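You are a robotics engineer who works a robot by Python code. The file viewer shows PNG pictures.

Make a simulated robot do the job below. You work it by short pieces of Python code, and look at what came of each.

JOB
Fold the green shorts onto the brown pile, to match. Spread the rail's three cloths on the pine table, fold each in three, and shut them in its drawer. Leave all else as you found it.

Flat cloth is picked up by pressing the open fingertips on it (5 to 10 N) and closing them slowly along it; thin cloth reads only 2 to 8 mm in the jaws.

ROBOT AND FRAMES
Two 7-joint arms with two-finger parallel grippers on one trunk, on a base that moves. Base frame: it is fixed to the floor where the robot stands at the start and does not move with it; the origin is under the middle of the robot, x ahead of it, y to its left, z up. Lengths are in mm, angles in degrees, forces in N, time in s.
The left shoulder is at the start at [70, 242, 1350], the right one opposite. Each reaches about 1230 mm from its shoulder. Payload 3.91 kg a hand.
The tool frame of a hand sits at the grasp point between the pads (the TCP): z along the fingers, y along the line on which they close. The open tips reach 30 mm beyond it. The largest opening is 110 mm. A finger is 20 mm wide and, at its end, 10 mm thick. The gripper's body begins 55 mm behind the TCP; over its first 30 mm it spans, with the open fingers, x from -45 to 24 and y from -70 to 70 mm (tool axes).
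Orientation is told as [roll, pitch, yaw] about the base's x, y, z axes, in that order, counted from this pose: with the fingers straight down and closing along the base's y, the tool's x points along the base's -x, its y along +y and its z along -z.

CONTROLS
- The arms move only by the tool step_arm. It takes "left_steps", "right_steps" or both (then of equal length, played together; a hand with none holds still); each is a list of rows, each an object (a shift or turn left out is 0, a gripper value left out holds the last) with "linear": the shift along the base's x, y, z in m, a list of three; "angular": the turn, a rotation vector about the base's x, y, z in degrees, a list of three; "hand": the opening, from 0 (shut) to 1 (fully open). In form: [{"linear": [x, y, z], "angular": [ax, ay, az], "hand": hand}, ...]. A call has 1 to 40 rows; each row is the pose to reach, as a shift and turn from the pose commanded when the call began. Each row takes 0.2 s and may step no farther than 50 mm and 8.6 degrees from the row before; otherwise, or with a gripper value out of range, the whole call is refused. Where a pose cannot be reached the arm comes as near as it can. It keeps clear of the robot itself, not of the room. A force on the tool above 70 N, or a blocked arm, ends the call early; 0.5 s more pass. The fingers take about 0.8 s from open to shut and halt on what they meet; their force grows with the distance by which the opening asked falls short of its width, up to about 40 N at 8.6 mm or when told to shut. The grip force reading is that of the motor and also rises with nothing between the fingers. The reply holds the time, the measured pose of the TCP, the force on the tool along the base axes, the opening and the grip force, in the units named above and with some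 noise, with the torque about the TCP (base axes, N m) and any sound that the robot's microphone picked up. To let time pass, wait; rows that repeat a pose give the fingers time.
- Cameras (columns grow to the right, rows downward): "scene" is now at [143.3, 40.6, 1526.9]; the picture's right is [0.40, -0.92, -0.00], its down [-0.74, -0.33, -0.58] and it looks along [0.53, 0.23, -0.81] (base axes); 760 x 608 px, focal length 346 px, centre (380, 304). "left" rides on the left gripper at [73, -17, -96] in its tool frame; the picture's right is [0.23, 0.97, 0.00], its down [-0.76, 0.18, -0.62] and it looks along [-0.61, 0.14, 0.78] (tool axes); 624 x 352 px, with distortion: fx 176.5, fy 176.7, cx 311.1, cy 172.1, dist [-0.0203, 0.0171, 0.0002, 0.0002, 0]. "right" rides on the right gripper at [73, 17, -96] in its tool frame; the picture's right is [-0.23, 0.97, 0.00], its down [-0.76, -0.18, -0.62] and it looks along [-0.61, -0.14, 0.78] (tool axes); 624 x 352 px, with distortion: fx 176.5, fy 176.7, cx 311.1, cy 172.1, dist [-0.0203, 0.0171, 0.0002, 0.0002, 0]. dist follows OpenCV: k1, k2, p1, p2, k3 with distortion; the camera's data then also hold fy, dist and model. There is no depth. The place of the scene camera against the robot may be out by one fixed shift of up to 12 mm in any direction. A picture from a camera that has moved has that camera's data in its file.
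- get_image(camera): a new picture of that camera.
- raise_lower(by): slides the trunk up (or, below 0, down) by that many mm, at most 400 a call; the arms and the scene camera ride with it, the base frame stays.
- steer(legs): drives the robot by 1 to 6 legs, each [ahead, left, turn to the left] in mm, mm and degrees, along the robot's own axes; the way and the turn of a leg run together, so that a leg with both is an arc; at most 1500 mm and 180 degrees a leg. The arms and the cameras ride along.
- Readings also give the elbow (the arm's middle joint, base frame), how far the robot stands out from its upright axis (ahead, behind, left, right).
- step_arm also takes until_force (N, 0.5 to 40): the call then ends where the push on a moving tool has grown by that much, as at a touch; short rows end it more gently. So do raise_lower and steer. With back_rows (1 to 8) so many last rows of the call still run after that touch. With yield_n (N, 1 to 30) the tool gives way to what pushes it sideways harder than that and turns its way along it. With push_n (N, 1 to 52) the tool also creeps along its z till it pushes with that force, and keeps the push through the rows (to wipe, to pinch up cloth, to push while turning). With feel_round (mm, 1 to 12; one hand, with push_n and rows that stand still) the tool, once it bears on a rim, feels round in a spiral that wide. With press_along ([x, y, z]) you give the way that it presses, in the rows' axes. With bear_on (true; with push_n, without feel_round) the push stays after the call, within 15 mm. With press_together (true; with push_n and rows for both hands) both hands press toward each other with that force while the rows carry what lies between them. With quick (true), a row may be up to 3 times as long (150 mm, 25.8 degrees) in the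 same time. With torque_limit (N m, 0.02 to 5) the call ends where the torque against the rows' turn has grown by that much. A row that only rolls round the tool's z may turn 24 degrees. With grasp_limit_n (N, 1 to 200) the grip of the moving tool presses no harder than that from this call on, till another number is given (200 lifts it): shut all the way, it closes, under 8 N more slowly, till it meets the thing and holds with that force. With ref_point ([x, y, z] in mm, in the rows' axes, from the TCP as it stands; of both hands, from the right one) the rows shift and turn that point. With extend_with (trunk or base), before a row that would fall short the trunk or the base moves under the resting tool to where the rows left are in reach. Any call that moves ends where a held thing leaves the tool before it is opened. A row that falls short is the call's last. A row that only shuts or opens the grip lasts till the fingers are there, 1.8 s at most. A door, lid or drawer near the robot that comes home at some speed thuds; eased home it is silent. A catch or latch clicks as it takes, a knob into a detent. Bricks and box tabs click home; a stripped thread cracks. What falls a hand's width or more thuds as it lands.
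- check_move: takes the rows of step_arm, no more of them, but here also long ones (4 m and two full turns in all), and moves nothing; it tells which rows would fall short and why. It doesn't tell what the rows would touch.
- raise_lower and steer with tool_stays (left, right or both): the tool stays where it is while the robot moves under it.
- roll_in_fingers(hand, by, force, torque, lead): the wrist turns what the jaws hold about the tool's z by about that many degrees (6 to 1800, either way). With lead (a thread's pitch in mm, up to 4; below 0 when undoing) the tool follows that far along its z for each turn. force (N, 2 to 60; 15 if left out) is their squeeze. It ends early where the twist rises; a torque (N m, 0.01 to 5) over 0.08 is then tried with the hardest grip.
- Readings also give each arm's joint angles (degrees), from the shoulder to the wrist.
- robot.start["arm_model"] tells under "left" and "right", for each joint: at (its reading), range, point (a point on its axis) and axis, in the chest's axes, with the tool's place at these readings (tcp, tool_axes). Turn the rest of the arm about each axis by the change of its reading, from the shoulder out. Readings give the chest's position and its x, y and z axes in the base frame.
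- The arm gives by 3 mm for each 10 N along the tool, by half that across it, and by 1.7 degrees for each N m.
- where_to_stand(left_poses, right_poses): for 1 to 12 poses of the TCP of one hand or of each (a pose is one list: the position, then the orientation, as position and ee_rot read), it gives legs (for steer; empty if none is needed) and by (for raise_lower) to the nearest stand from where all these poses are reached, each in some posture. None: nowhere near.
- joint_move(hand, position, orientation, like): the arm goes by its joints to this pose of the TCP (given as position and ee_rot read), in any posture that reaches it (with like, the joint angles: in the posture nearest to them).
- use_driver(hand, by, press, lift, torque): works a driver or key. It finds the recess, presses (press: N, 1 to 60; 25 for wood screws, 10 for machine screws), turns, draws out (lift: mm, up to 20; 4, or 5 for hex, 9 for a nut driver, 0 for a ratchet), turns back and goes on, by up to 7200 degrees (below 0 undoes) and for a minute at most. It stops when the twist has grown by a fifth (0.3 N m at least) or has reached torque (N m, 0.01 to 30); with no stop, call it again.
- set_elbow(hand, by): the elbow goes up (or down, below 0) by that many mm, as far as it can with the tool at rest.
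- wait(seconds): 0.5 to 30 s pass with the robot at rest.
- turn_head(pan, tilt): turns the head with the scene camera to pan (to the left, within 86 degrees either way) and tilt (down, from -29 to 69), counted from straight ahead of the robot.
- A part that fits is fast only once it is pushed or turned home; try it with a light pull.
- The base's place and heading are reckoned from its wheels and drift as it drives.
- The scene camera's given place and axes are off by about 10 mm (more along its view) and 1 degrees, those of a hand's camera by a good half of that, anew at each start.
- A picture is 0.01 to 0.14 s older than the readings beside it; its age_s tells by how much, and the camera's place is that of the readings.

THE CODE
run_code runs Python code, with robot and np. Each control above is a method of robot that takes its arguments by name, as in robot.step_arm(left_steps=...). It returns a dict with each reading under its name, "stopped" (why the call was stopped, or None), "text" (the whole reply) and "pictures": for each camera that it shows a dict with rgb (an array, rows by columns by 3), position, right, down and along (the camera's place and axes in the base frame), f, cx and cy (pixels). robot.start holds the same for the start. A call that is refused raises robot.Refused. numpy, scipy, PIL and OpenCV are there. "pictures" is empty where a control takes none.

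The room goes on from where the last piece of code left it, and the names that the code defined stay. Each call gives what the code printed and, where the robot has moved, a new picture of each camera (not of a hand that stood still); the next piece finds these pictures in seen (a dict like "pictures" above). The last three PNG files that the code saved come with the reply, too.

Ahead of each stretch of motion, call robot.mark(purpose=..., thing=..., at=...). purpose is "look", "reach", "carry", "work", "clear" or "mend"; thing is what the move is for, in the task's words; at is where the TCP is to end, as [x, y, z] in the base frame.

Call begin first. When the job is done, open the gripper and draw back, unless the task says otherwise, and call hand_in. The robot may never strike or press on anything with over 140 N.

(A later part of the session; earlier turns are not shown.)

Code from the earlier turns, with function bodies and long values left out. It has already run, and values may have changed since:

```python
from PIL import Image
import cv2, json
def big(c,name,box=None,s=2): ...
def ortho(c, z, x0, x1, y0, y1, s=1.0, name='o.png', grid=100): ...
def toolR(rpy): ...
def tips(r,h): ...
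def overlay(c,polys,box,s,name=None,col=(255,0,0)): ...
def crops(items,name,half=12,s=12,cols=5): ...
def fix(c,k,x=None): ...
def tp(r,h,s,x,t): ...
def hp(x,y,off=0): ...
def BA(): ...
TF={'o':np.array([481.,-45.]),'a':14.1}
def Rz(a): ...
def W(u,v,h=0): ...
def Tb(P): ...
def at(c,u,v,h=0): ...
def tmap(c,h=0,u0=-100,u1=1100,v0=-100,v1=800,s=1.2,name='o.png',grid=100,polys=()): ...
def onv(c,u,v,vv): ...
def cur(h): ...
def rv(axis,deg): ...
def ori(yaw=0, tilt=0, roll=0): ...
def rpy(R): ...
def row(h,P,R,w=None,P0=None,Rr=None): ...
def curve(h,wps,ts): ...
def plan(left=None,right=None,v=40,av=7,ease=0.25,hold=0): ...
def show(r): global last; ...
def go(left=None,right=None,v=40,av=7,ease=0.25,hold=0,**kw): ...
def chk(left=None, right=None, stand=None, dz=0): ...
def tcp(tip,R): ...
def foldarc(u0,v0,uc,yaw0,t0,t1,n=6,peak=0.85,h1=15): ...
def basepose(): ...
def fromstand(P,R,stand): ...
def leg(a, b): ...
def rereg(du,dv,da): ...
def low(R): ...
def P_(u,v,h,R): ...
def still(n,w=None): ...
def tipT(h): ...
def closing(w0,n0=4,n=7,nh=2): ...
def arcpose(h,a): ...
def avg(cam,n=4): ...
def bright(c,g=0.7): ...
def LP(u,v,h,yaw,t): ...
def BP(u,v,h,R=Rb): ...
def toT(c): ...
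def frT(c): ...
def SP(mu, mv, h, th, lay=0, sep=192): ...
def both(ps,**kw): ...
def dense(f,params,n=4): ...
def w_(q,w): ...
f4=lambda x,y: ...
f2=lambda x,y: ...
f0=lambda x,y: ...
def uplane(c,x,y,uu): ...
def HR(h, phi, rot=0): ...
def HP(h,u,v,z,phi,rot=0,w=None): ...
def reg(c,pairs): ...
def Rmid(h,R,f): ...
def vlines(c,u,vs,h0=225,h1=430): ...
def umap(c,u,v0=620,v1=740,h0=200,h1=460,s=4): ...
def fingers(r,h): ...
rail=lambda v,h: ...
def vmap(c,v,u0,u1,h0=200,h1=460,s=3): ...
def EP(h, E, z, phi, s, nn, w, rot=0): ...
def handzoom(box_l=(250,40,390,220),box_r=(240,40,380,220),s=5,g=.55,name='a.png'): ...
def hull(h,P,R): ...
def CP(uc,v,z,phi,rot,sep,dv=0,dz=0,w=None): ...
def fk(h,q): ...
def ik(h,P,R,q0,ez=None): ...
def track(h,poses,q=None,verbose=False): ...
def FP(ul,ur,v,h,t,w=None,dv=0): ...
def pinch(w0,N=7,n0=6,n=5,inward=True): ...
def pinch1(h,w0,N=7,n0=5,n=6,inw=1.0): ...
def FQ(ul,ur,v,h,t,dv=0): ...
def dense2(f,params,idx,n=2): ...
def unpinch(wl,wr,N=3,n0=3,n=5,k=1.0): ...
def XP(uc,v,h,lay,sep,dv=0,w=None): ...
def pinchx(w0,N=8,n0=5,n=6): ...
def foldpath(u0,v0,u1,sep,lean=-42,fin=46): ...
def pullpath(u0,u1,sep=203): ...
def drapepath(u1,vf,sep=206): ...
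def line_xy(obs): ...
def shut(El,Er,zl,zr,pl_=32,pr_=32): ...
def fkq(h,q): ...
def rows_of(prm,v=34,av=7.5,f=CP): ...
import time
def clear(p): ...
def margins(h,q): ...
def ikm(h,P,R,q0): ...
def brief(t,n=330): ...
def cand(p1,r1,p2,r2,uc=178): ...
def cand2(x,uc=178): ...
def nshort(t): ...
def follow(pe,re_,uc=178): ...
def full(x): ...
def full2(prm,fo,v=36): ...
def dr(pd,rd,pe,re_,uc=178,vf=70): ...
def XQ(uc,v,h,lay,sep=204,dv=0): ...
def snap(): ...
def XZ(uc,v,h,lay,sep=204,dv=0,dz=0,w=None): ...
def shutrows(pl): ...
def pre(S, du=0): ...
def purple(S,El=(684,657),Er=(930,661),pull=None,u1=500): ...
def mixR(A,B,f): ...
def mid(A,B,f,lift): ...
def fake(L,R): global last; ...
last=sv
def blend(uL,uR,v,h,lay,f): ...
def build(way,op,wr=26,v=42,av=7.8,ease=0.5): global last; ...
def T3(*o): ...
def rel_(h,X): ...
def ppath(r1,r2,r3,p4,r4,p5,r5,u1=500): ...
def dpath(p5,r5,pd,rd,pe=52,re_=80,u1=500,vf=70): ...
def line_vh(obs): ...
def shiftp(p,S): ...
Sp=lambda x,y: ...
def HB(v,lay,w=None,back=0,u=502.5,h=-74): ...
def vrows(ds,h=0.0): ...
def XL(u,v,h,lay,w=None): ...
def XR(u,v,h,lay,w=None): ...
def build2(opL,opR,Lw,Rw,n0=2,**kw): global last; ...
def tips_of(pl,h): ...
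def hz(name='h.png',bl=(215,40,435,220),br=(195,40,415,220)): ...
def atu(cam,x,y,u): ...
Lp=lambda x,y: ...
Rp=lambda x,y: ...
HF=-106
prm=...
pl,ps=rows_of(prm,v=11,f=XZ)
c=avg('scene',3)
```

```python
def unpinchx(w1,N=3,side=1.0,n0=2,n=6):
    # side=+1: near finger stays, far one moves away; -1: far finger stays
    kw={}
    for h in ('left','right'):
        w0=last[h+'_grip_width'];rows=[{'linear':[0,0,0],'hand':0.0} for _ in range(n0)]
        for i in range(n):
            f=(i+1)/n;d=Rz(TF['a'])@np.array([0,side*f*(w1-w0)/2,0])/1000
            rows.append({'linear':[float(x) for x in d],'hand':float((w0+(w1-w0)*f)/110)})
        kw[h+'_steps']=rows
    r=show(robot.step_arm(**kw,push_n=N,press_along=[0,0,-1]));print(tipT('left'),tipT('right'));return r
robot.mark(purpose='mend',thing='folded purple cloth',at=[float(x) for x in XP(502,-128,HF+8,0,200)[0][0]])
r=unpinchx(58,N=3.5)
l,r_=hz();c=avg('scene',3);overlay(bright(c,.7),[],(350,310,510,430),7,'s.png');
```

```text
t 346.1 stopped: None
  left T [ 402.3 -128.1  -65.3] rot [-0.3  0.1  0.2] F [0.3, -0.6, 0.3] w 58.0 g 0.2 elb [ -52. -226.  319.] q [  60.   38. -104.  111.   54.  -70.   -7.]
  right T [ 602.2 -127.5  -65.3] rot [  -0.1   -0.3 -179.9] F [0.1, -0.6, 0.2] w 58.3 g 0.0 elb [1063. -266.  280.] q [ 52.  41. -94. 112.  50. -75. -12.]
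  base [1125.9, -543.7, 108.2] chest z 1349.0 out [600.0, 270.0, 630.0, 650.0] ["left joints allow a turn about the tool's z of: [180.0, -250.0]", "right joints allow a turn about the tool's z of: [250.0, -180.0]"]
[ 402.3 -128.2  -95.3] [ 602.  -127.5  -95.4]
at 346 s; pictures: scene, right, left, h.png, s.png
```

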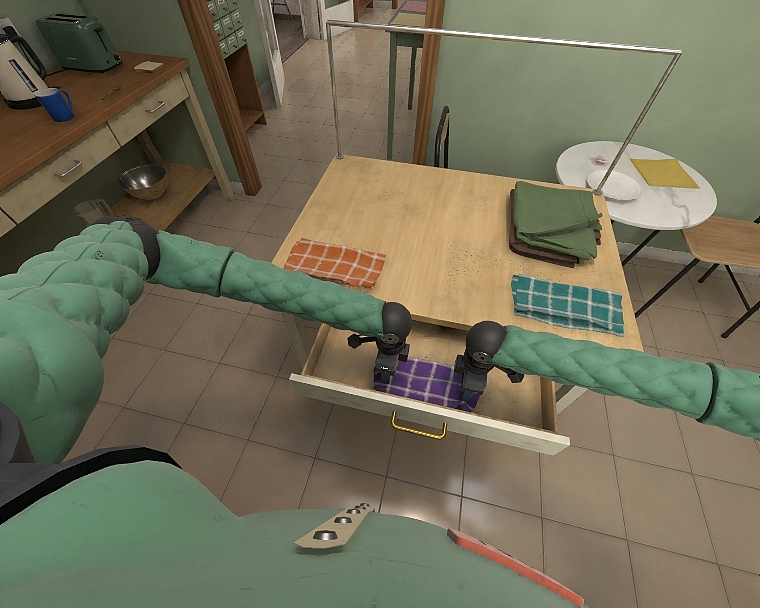

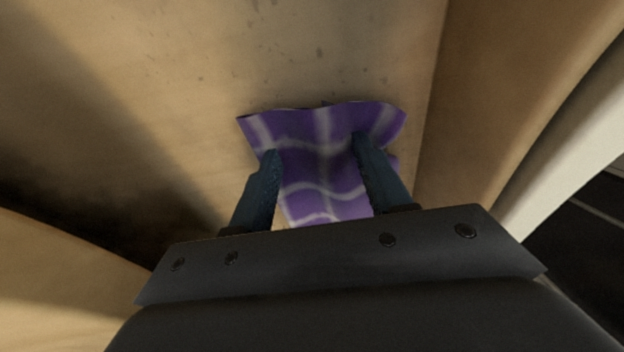

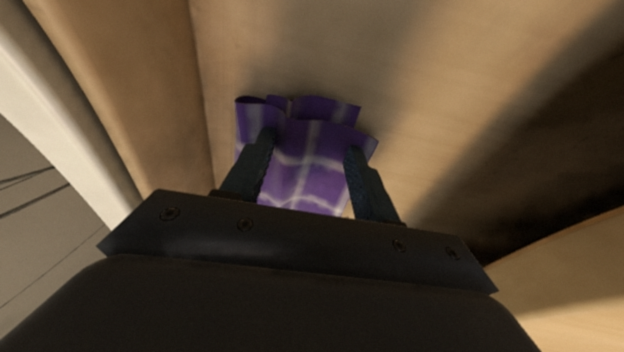

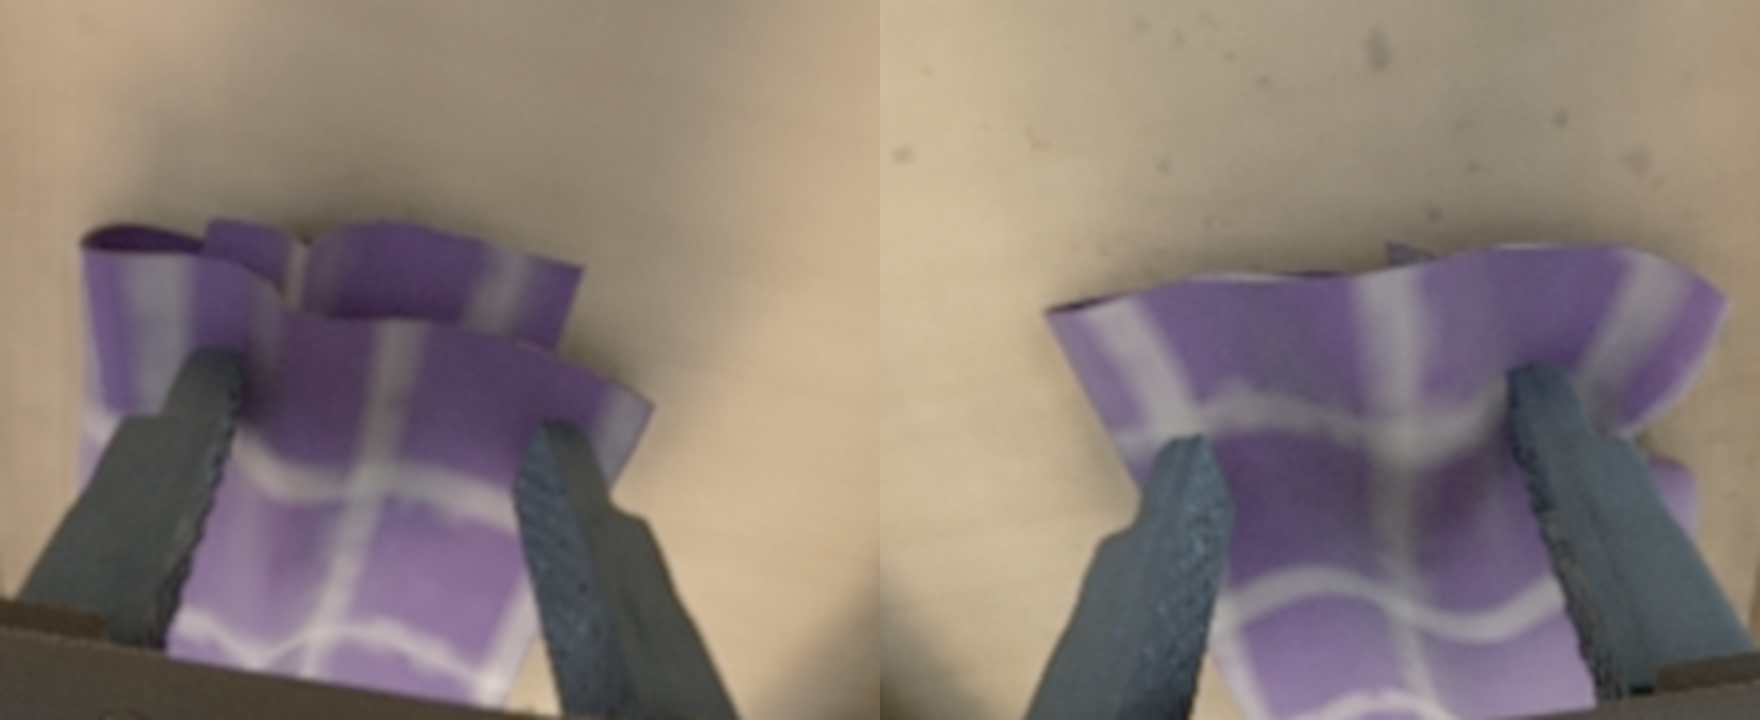

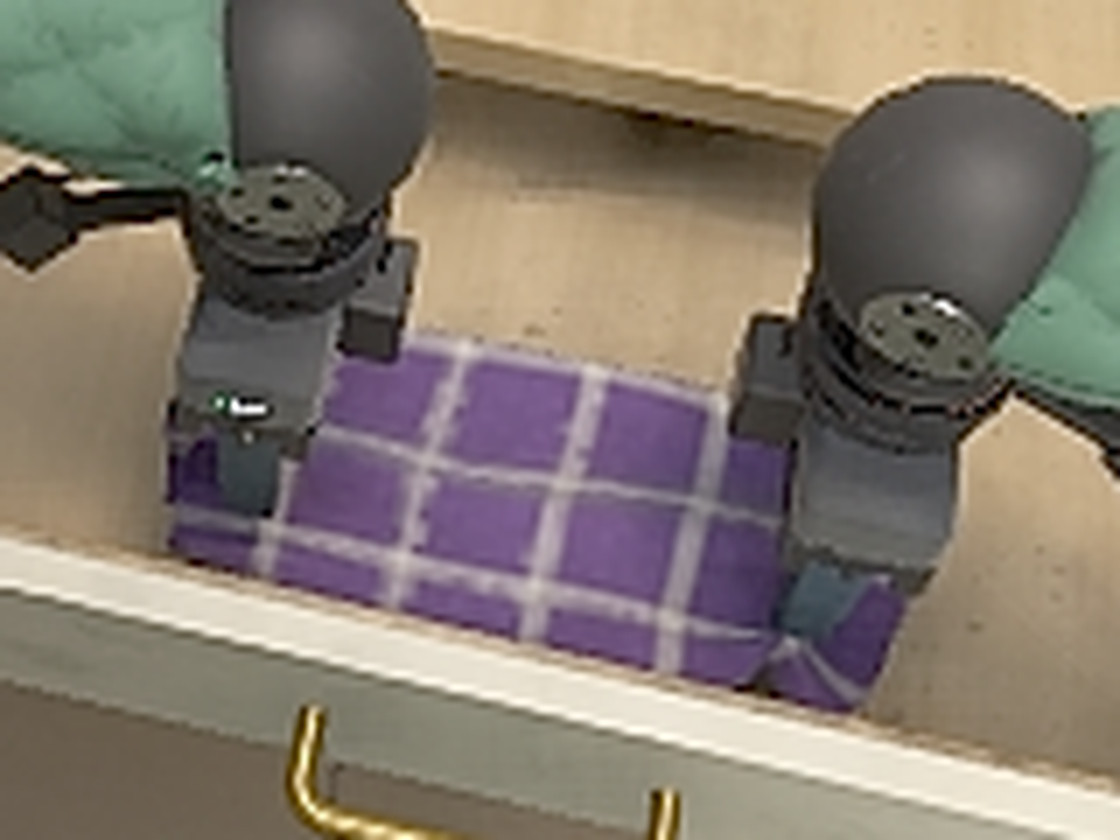

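```python
def dmap(hh,u0=340,um=502,u1=670,v0=-220,v1=-30,s=3.2,name='o.png'):
    l=avg('left',3);r_=avg('right',3)
    Image.fromarray(np.hstack([tmap(bright(l,.6),hh,u0,um,v0,v1,s,None,20),tmap(bright(r_,.6),hh,um,u1,v0,v1,s,None,20)])).save(name)
dmap(HF+8,s=4.5)
```

```text
at 346 s; pictures: o.png
```

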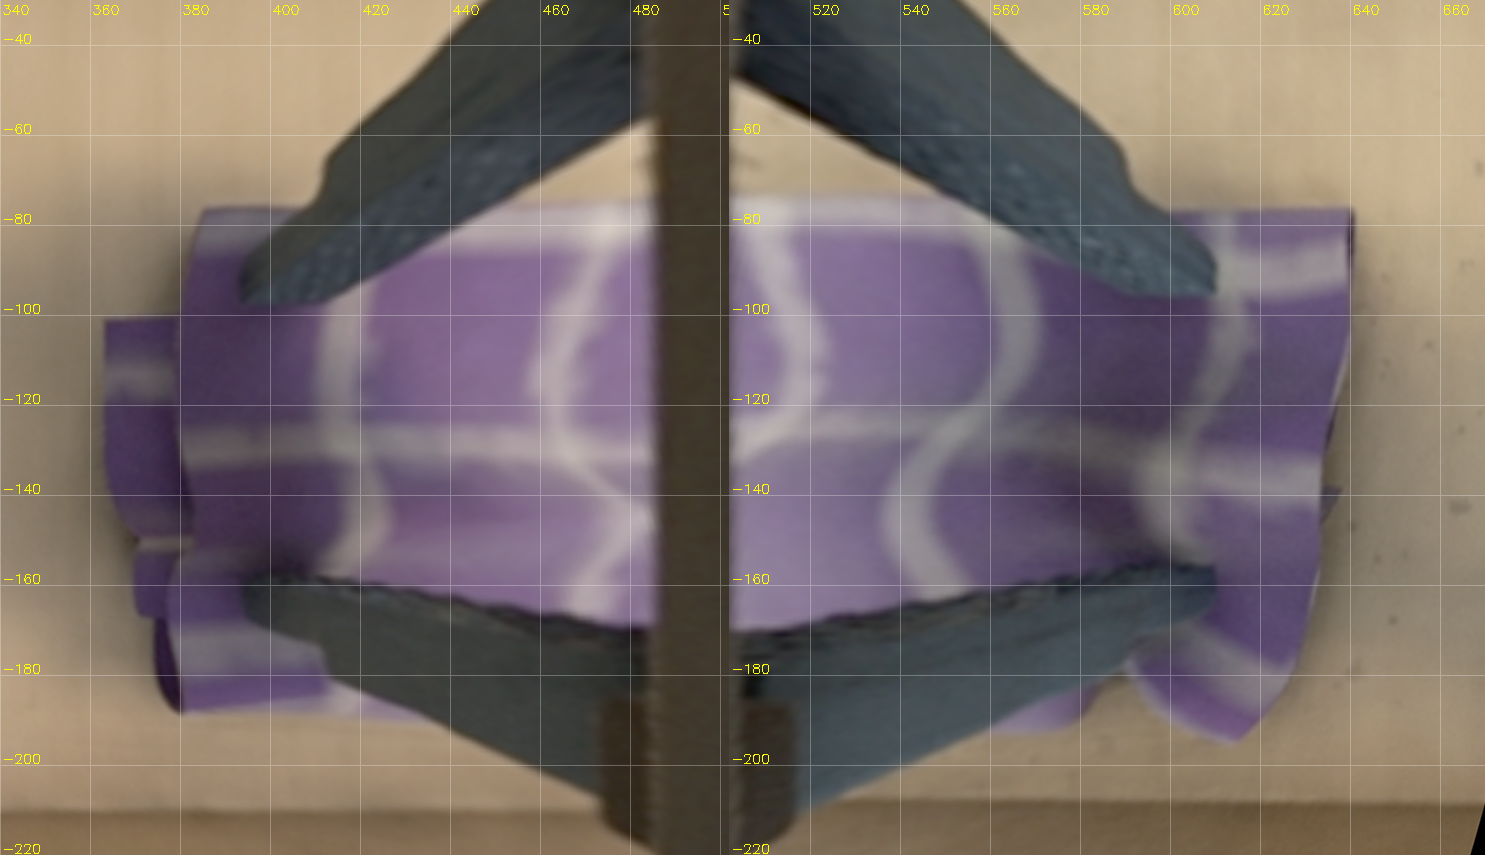

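```python
robot.mark(purpose='mend',thing='folded purple cloth',at=[float(x) for x in XP(504,-112,HF+8,0,200)[0][0]])
both([XP(503,-126,HF+28,0,200,0,56),XP(504,-114,HF+30,0,198,0,52),XP(504,-112,HF+18,0,198,0,52)],v=13)
r=pinchx(52,N=9)
l,r_=hz();c=avg('scene',3);overlay(bright(c,.7),[],(350,310,510,430),7,'s.png');
```

```text
t 347.4 stopped: None
  left T [ 404.8 -112.1  -57.9] rot [0.1 0.2 0.2] F [-0.1, -0.2, 0.4] w 51.8 g 0.0 elb [ -48. -222.  323.] q [  60.   38. -104.  110.   55.  -71.   -8.]
  right T [ 603.7 -111.5  -57.6] rot [   0.4    0.3 -179.9] F [-0.2, -0.3, -0.3] w 52.2 g 0.0 elb [1060. -260.  285.] q [ 52.  40. -93. 111.  52. -76. -14.]
  base [1125.9, -543.7, 108.2] chest z 1349.1 out [620.0, 270.0, 630.0, 640.0] ["left joints allow a turn about the tool's z of: [180.0, -250.0]", "right joints allow a turn about the tool's z of: [250.0, -180.0]"]
t 351.1 stopped: None
  left T [ 406.  -111.7  -68.4] rot [ 0.4 -0.3 -0.1] F [0.8, 2.1, 9.0] w 4.3 g 40.1 elb [ -47. -224.  317.] q [  60.   37. -104.  109.   54.  -70.   -9.]
  right T [ 602.4 -111.9  -66.6] rot [   0.4   -0.1 -180.1] F [-2.0, -1.2, 8.9] w 8.3 g 39.8 elb [1058. -262.  279.] q [ 52.  40. -93. 110.  52. -75. -14.]
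  base [1125.9, -543.7, 108.2] chest z 1349.1 out [620.0, 270.0, 630.0, 640.0] ["left joints allow a turn about the tool's z of: [180.0, -250.0]", "right joints allow a turn about the tool's z of: [250.0, -180.0]"]
[ 406.1 -111.5  -98.5] [ 602.4 -112.1  -96.6]
at 351 s; pictures: scene, right, left, h.png, s.png
```

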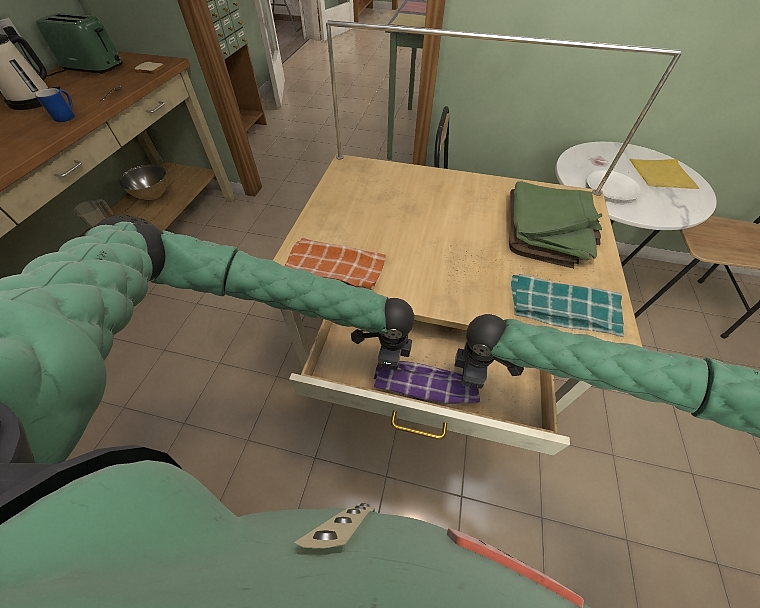

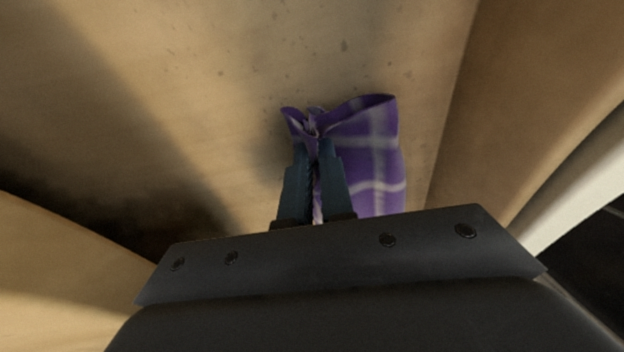

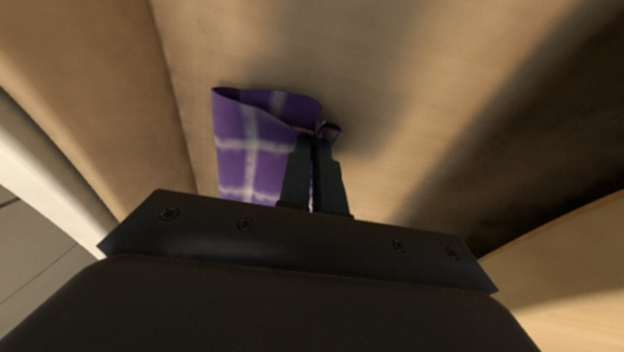

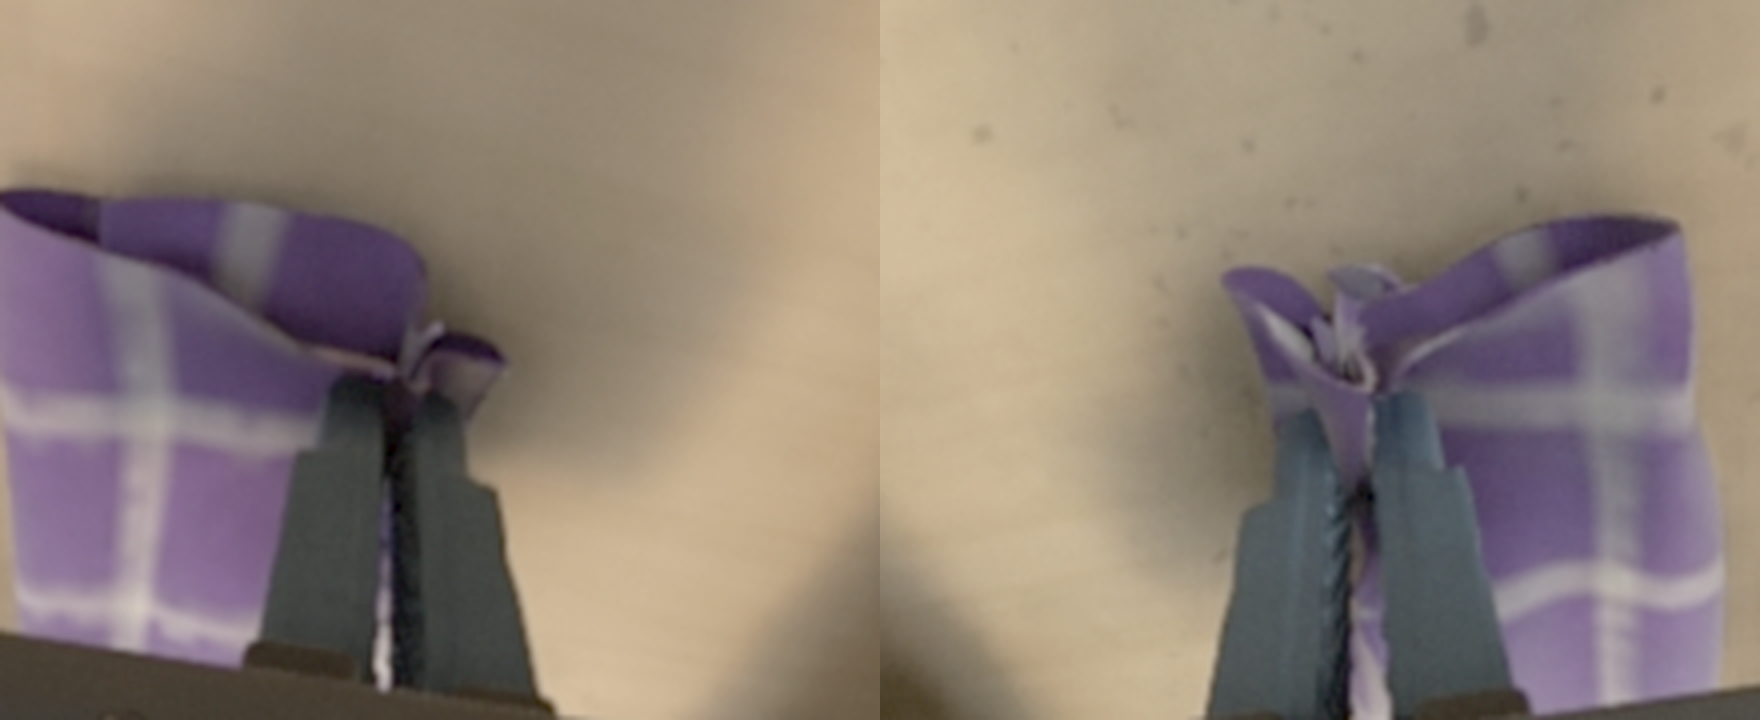

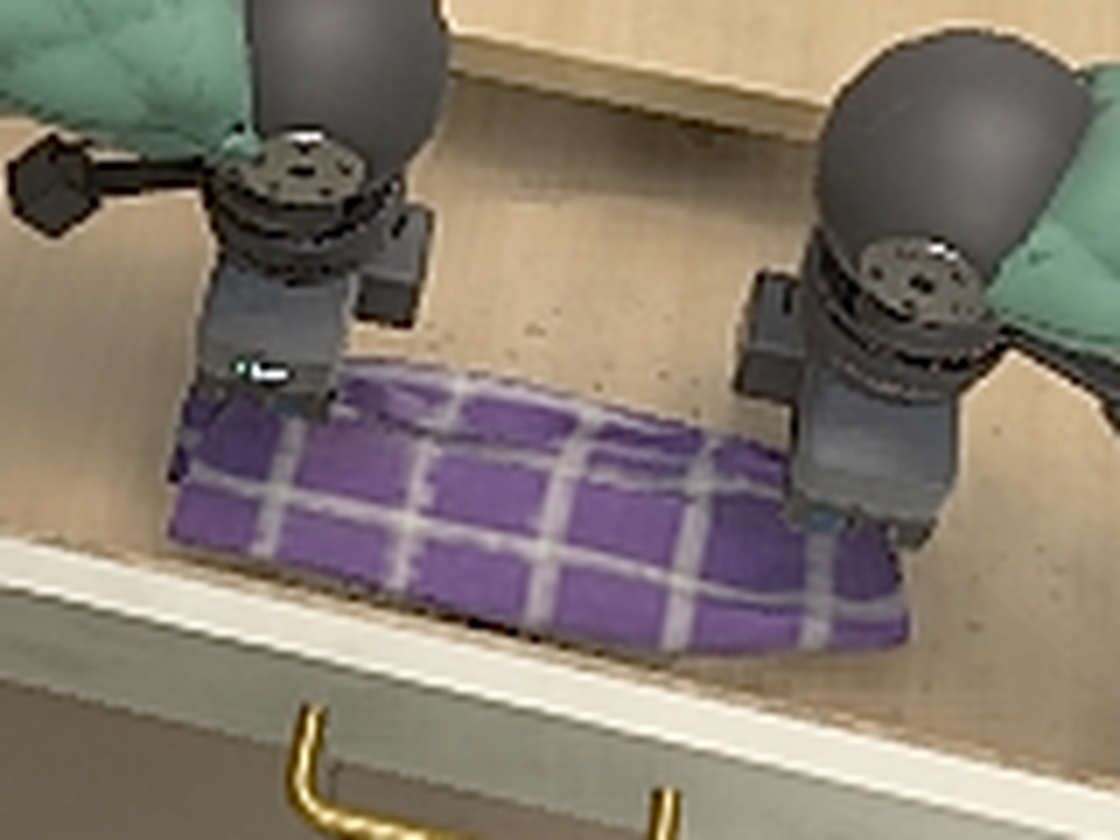

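```python
prm=[(504.2,-112,HF+8.5,0,196.5,0,0),(504,-118,HF+40,0,197,0,0),(503,-148,HF+85,0,198,0,0),(502,-180,HF+104,0,198,0,0)]
pl,ps=rows_of(prm,v=18,f=XZ);shutrows(pl);print(len(pl['left_steps']))
robot.mark(purpose='mend',thing='folded purple cloth',at=[float(x) for x in ps[-1][0][0]])
show(robot.step_arm(**pl));print(tipT('left'),tipT('right'))
l,r_=hz();c=avg('scene',3);overlay(bright(c,.7),[],(350,310,510,430),7,'s.png');
```

```text
8
t 353.4 stopped: None
  left T [ 401.7 -180.8   24.6] rot [ 0.2  0.3 -0.1] F [0.5, 0.1, 0.2] w 4.3 g 40.3 elb [ -79. -233.  348.] q [  62.   42. -103.  124.   54.  -78.   -2.]
  right T [ 601.8 -180.1   25. ] rot [  -0.2    0.2 -180. ] F [-0.9, 0.0, -0.6] w 5.8 g 30.1 elb [1088. -271.  306.] q [ 54.  44. -93. 124.  52. -83.  -6.]
  base [1125.9, -543.7, 108.2] chest z 1348.7 out [570.0, 270.0, 660.0, 670.0] ["left joints allow a turn about the tool's z of: [190.0, -220.0]", "right joints allow a turn about the tool's z of: [220.0, -190.0]"]
[ 401.5 -180.7   -5.5] [ 601.9 -180.    -5. ]
at 353 s; pictures: scene, right, left, h.png, s.png
```

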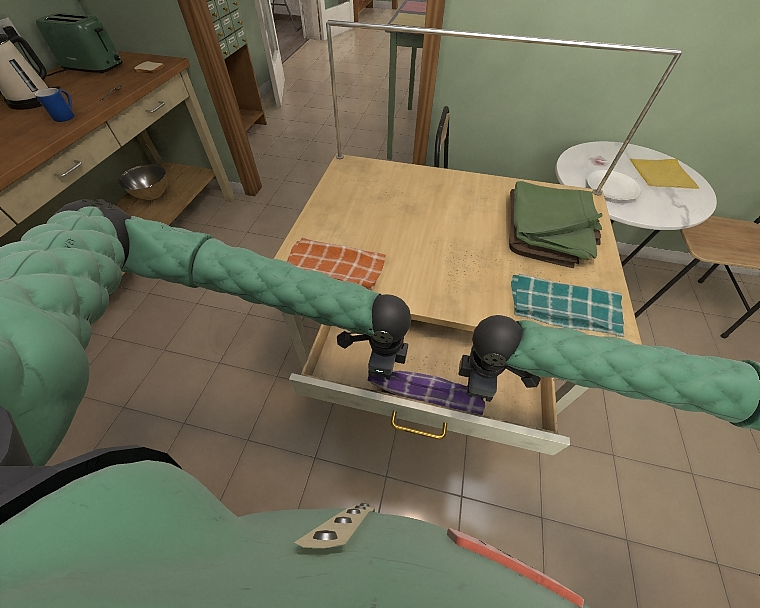

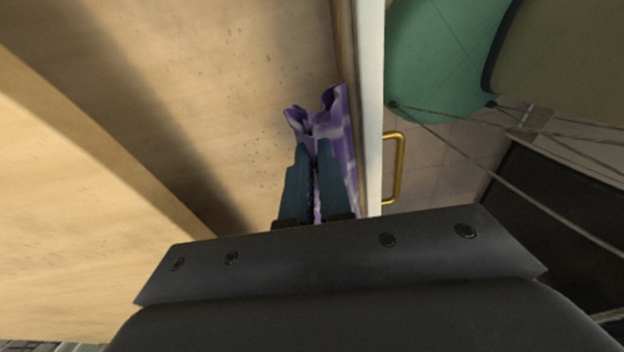

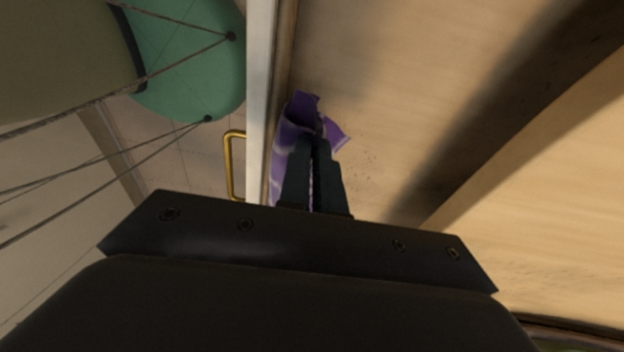

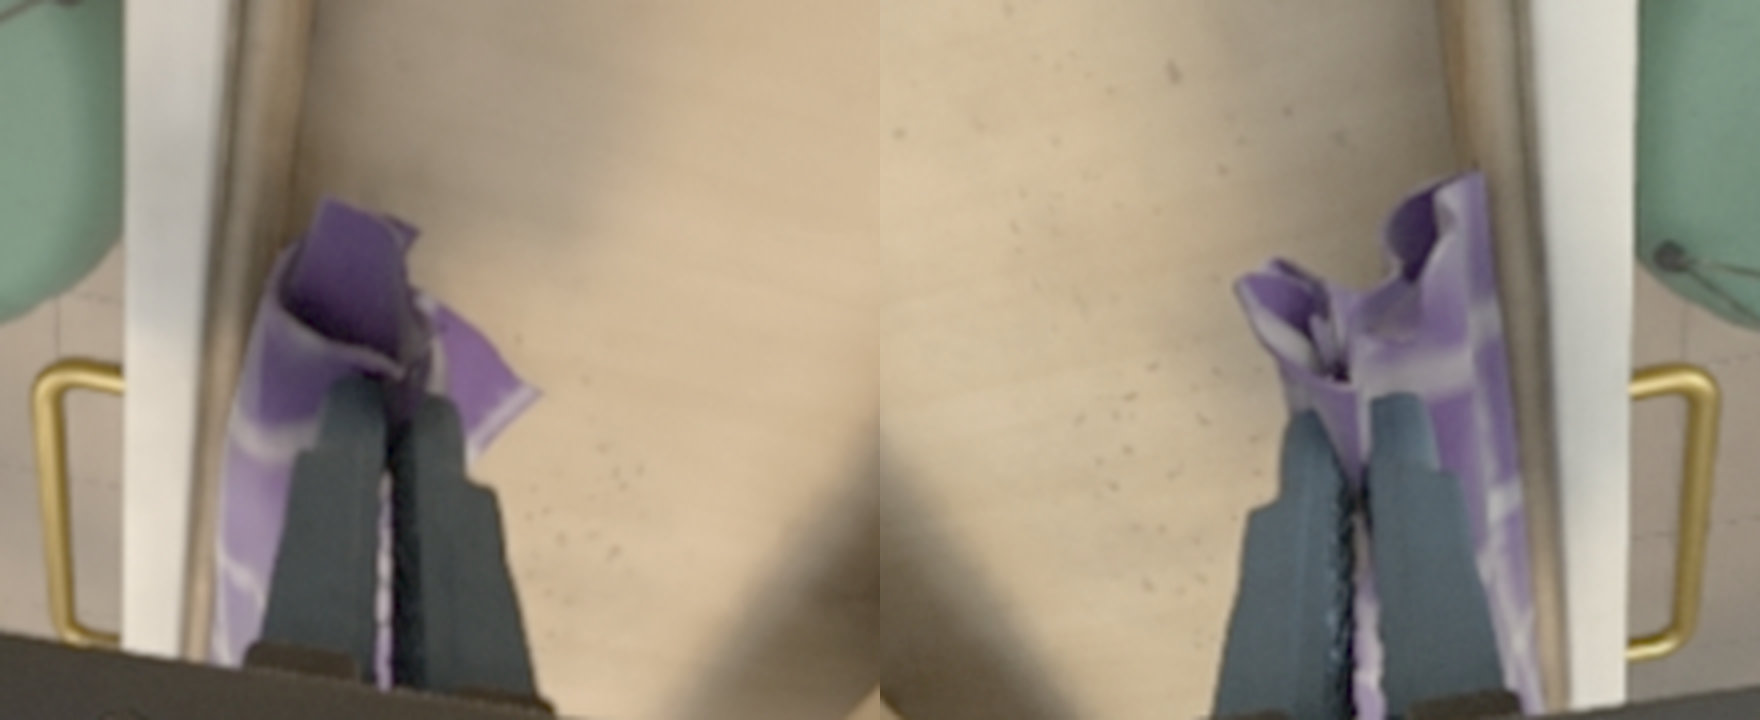

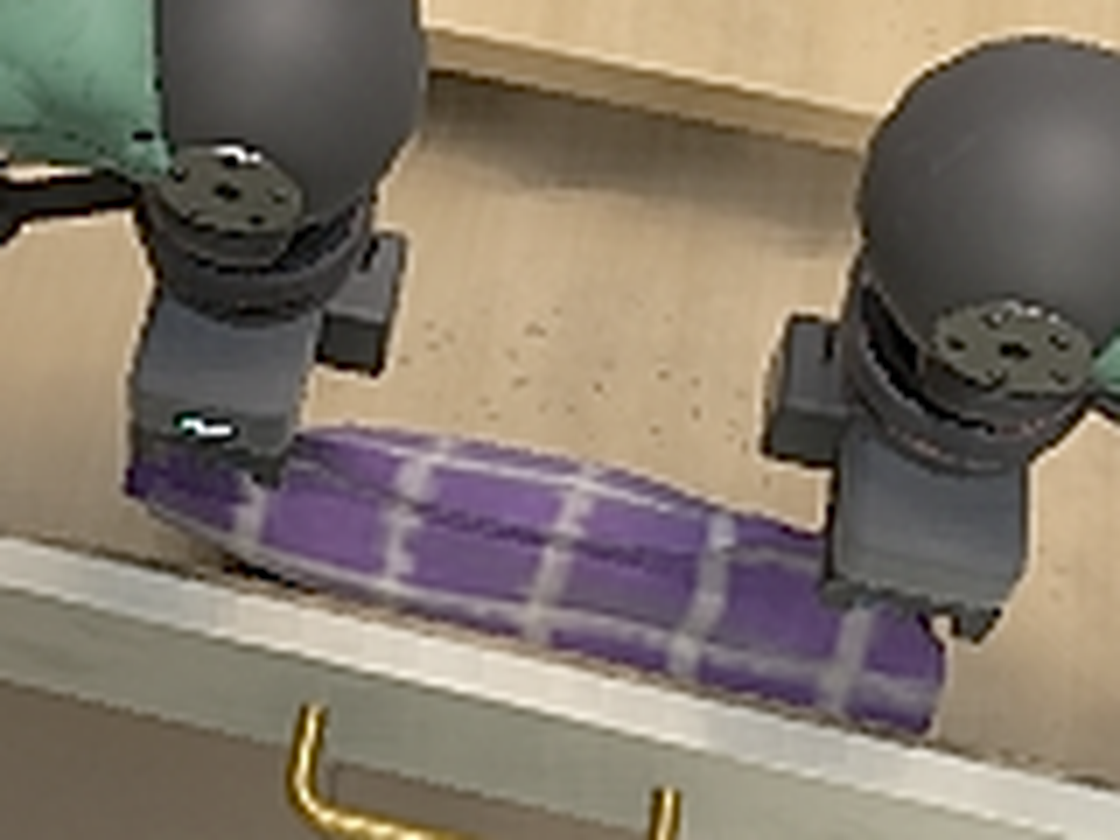

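```python
l=avg('left',8);r_=avg('right',8)
def sharp(c,g=.5):
    d=bright(c,g);x=d['rgb'].astype(np.float32);b=cv2.GaussianBlur(x,(0,0),1.6);d['rgb']=np.clip(x+1.2*(x-b),0,255).astype(np.uint8);return d
Image.fromarray(np.hstack([overlay(sharp(l),[],(260,75,360,175),9),overlay(sharp(r_),[],(270,70,370,170),9)])).save('h.png')
```

```text
at 353 s; pictures: h.png
```

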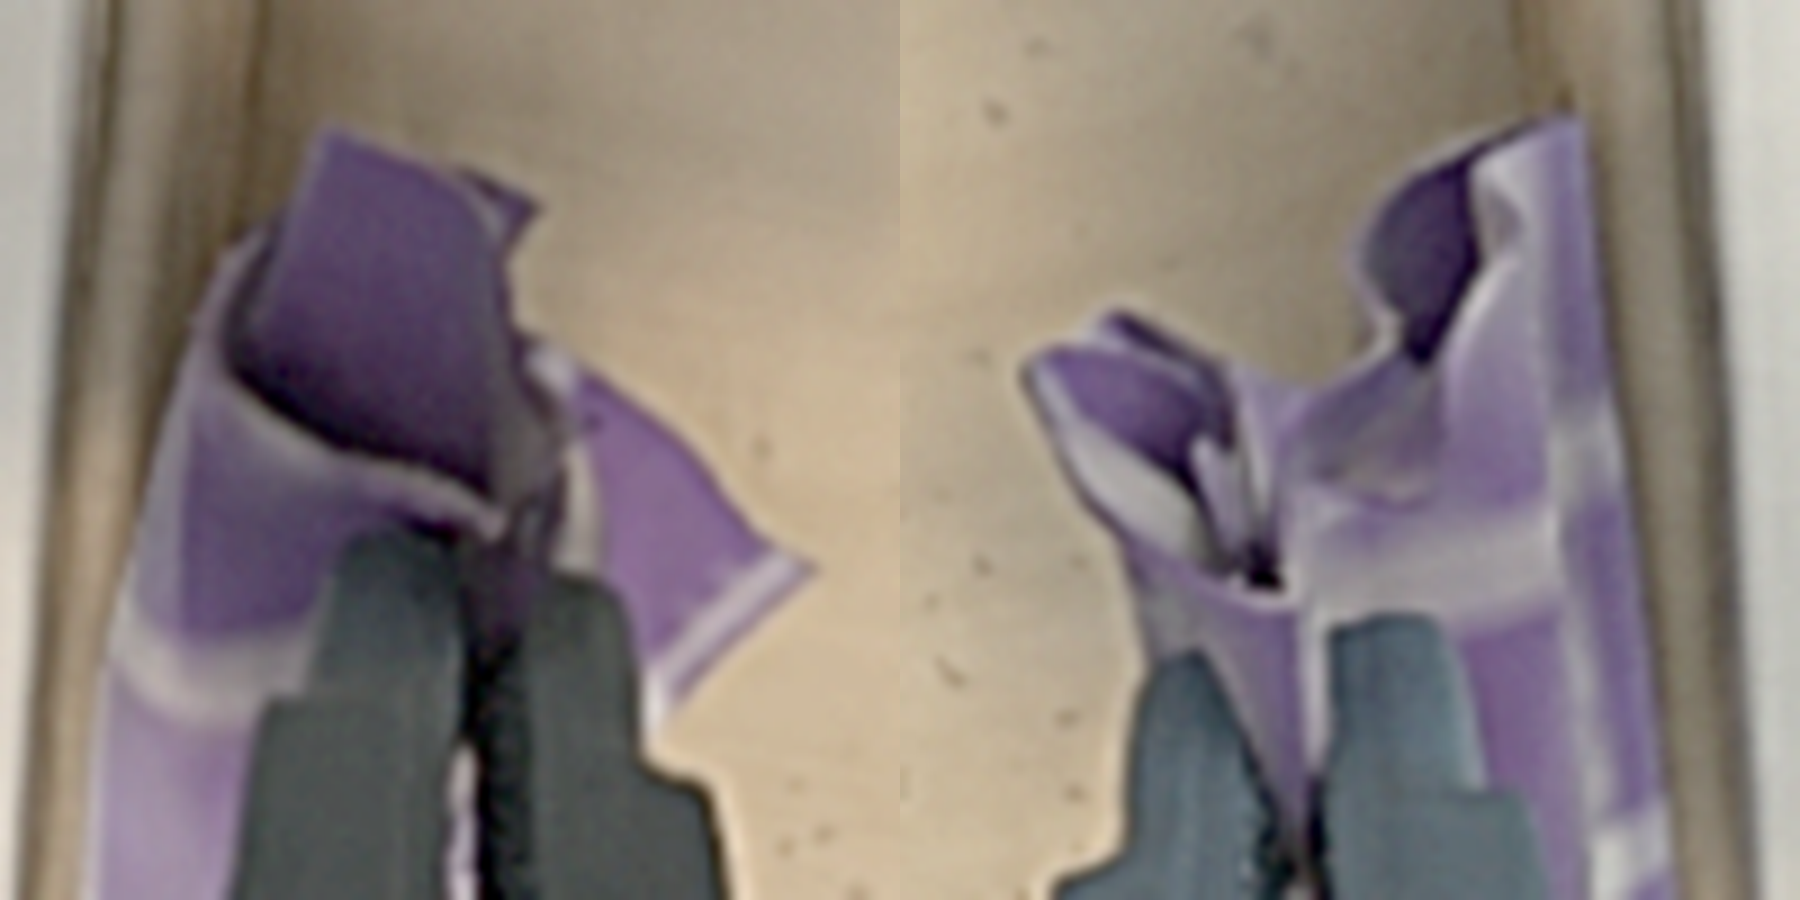

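```python
prm=[(501.7,-180,-5,0,200,0,0),(502,-172,30,0,199,0,0),(502,-160,62,0,199,0,0)]
pl,ps=rows_of(prm,v=20,f=XZ);shutrows(pl);print(len(pl['left_steps']))
robot.mark(purpose='mend',thing='folded purple cloth',at=[float(x) for x in ps[-1][0][0]])
show(robot.step_arm(**pl));print(tipT('left'),tipT('right'))
time.sleep(1)
l=avg('left',6);r_=avg('right',6);c=avg('scene',4)
Image.fromarray(np.hstack([overlay(sharp(l),[],(260,75,360,195),9),overlay(sharp(r_),[],(270,70,370,190),9)])).save('h.png');overlay(bright(c,.7),[],(350,310,510,430),7,'s.png');
```

```text
5
t 355.5 stopped: None
  left T [ 402.9 -160.6   91.6] rot [-0.3  0.1  0.4] F [0.2, -0.3, -0.1] w 4.3 g 40.3 elb [ -85. -222.  383.] q [  67.   42. -100.  127.   61.  -81.   -2.]
  right T [ 601.4 -159.7   91.9] rot [  -0.2    0.2 -180. ] F [-0.3, -0.3, -0.5] w 5.8 g 30.0 elb [1091. -256.  335.] q [ 58.  45. -89. 127.  58. -87.  -6.]
  base [1125.9, -543.7, 108.2] chest z 1350.2 out [580.0, 270.0, 660.0, 680.0] ["left joints allow a turn about the tool's z of: [190.0, -200.0]", "right joints allow a turn about the tool's z of: [200.0, -190.0]"]
[ 402.8 -160.8   61.6] [ 601.5 -159.6   61.9]
at 356 s; pictures: scene, right, left, h.png, s.png
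```

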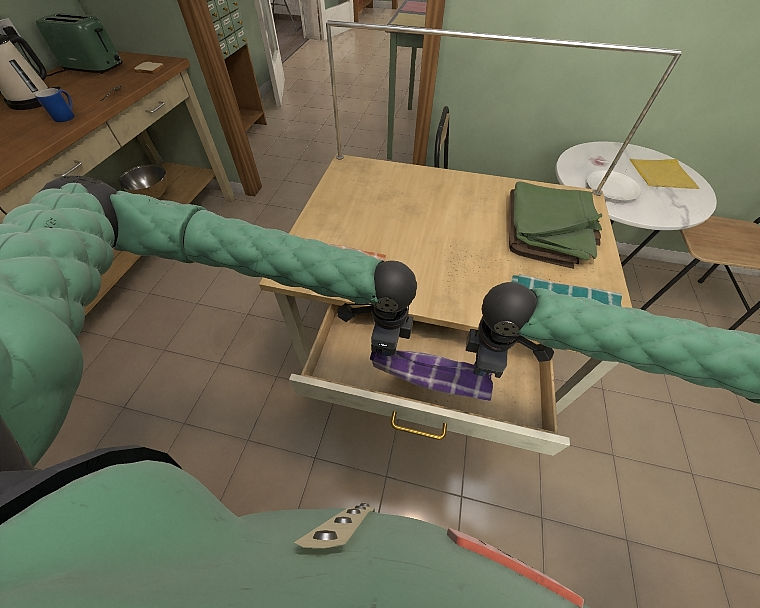

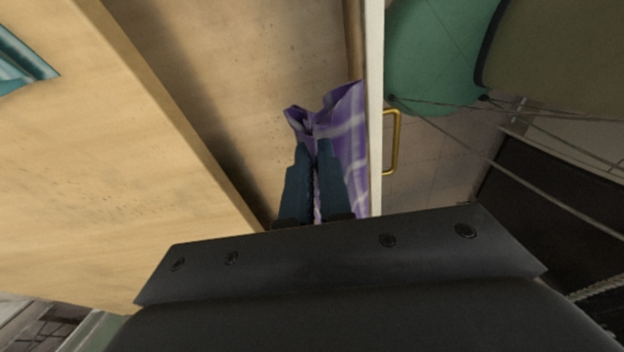

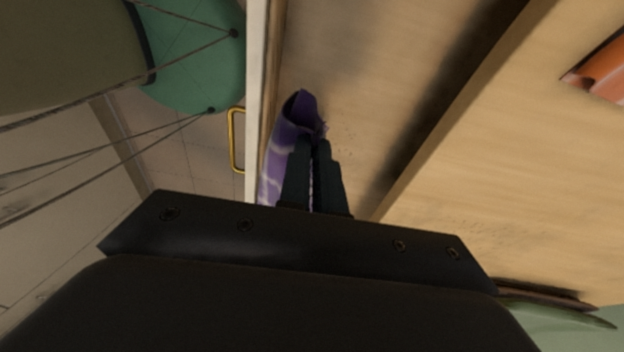

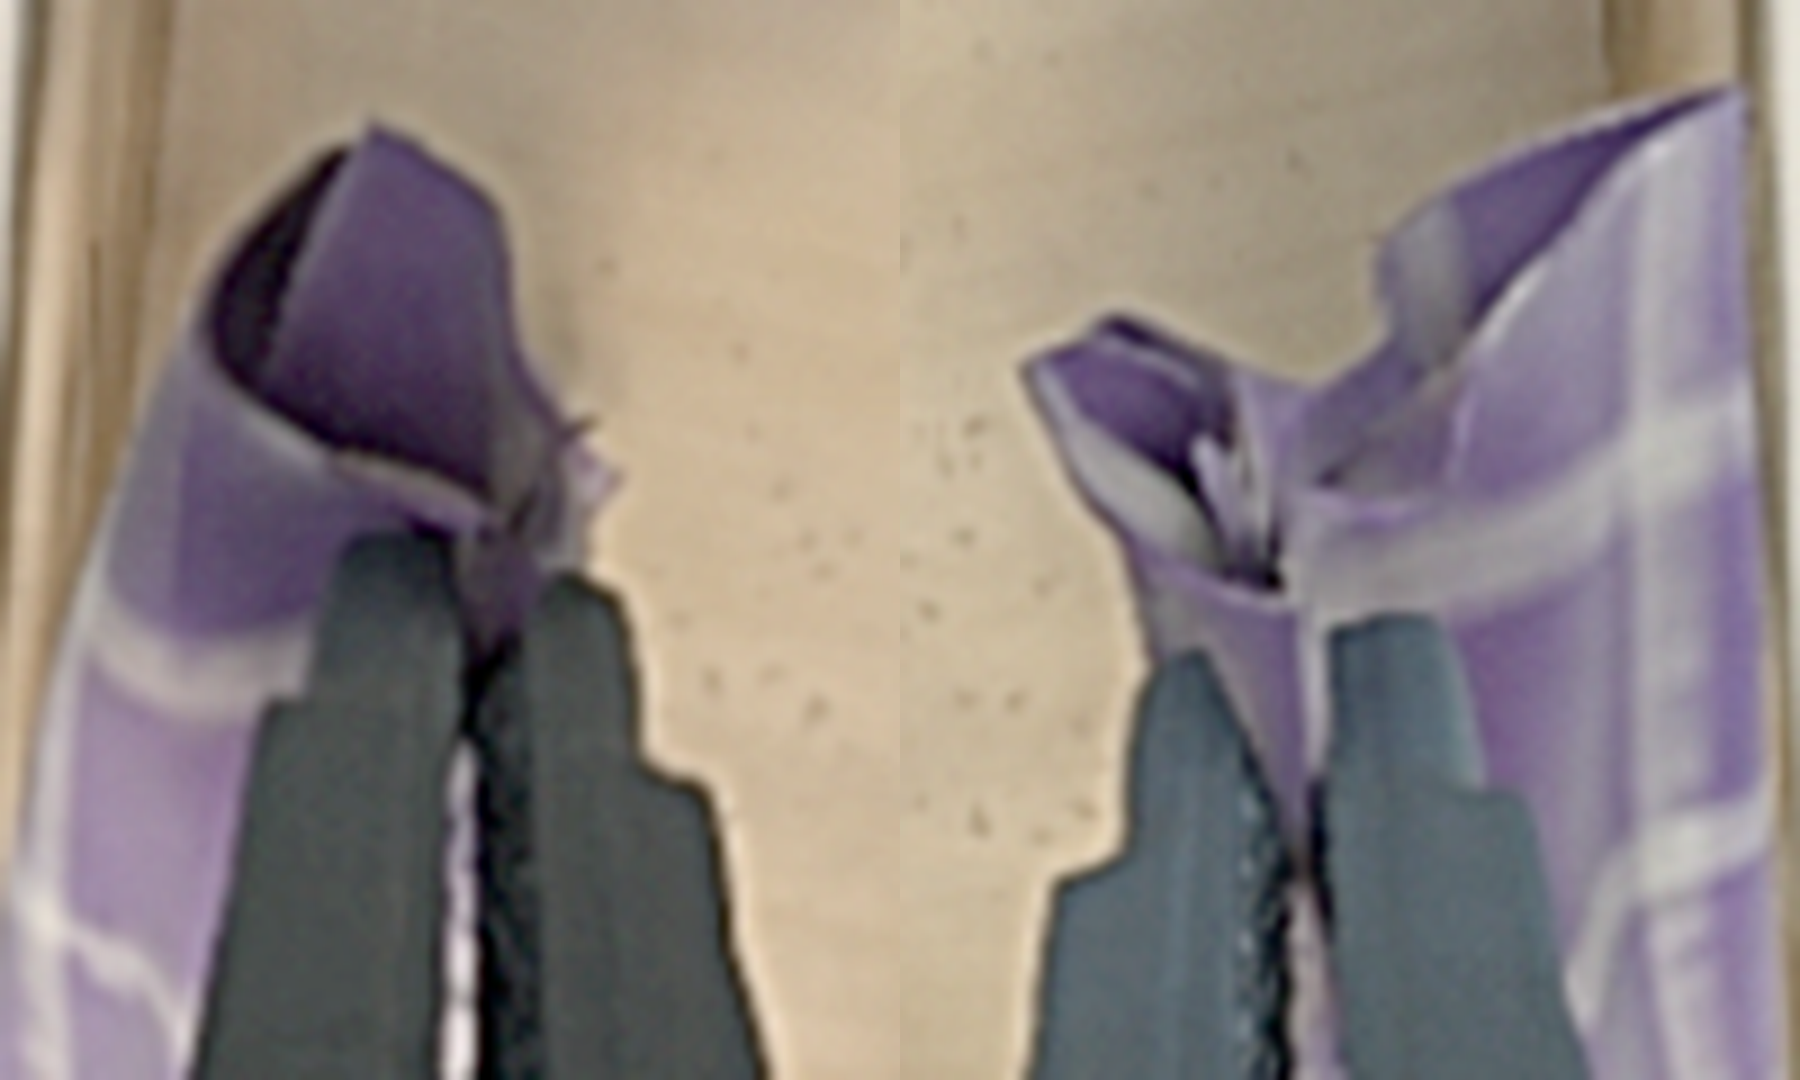

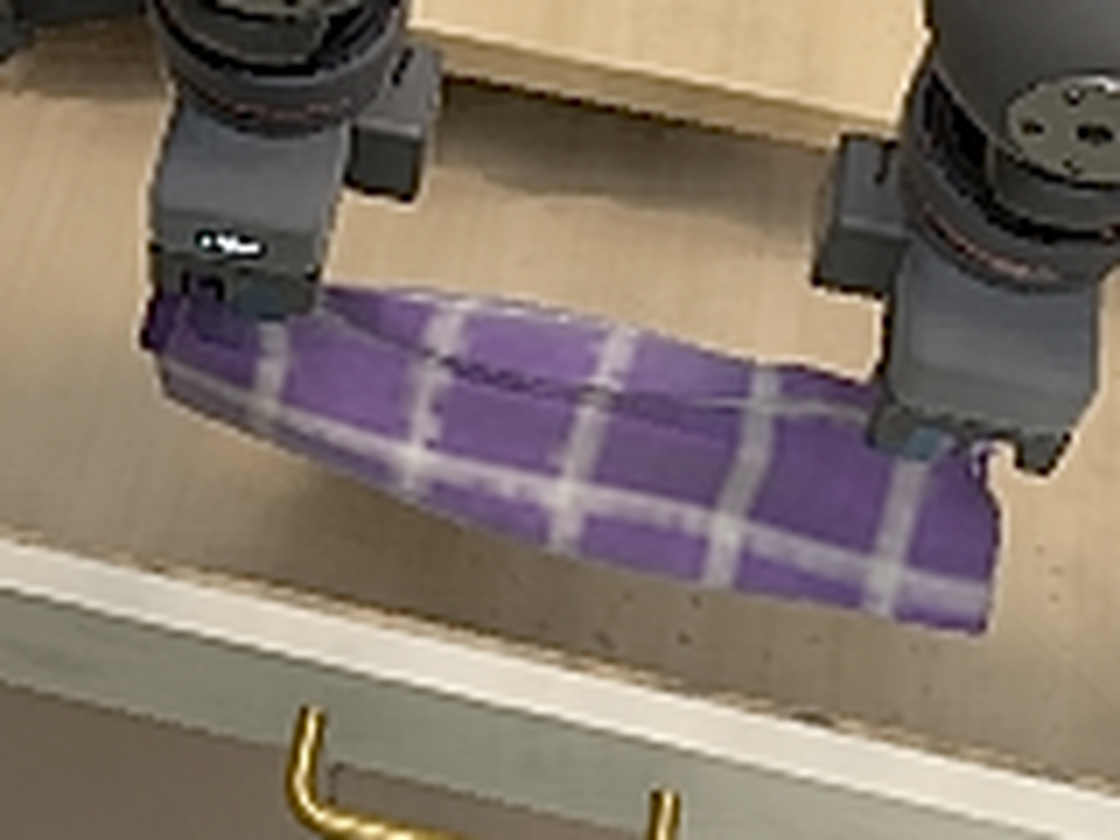

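```python
prm=[(502,-160,62,0,199,0,0),(502,-166,56,-30,199,0,0)]
pl,ps=rows_of(prm,v=20,av=6,f=XZ);shutrows(pl);print(len(pl['left_steps']))
robot.mark(purpose='look',thing='folded purple cloth',at=[float(x) for x in ps[-1][0][0]])
show(robot.step_arm(**pl));print(tipT('left'),tipT('right'))
time.sleep(1)
l=avg('left',6);r_=avg('right',6);c=avg('scene',4)
Image.fromarray(np.hstack([overlay(sharp(l),[],(270,65,400,235),7),overlay(sharp(r_),[],(230,65,360,235),7)])).save('h.png');overlay(bright(c,.7),[],(350,310,510,430),7,'s.png');
```

```text
6
t 357.9 stopped: None
  left T [ 402.9 -150.3   81.9] rot [-29.9  -0.2  -0. ] F [0.7, 0.1, -0.5] w 4.0 g 39.3 elb [ -62. -207.  373.] q [ 66.  40. -97. 113.  93. -86. -17.]
  right T [ 602.3 -151.    81. ] rot [  30.2    0.1 -179.9] F [-0.6, -0.3, 0.1] w 5.4 g 29.1 elb [1066. -237.  325.] q [ 58.  41. -86. 113.  89. -93. -18.]
  base [1125.9, -543.7, 108.2] chest z 1349.5 out [690.0, 270.0, 640.0, 650.0] ["left joints allow a turn about the tool's z of: [150.0, -190.0]", "right joints allow a turn about the tool's z of: [190.0, -150.0]"]
[ 403.  -165.3   55.9] [ 602.4 -166.1   55.1]
at 358 s; pictures: scene, right, left, h.png, s.png
```

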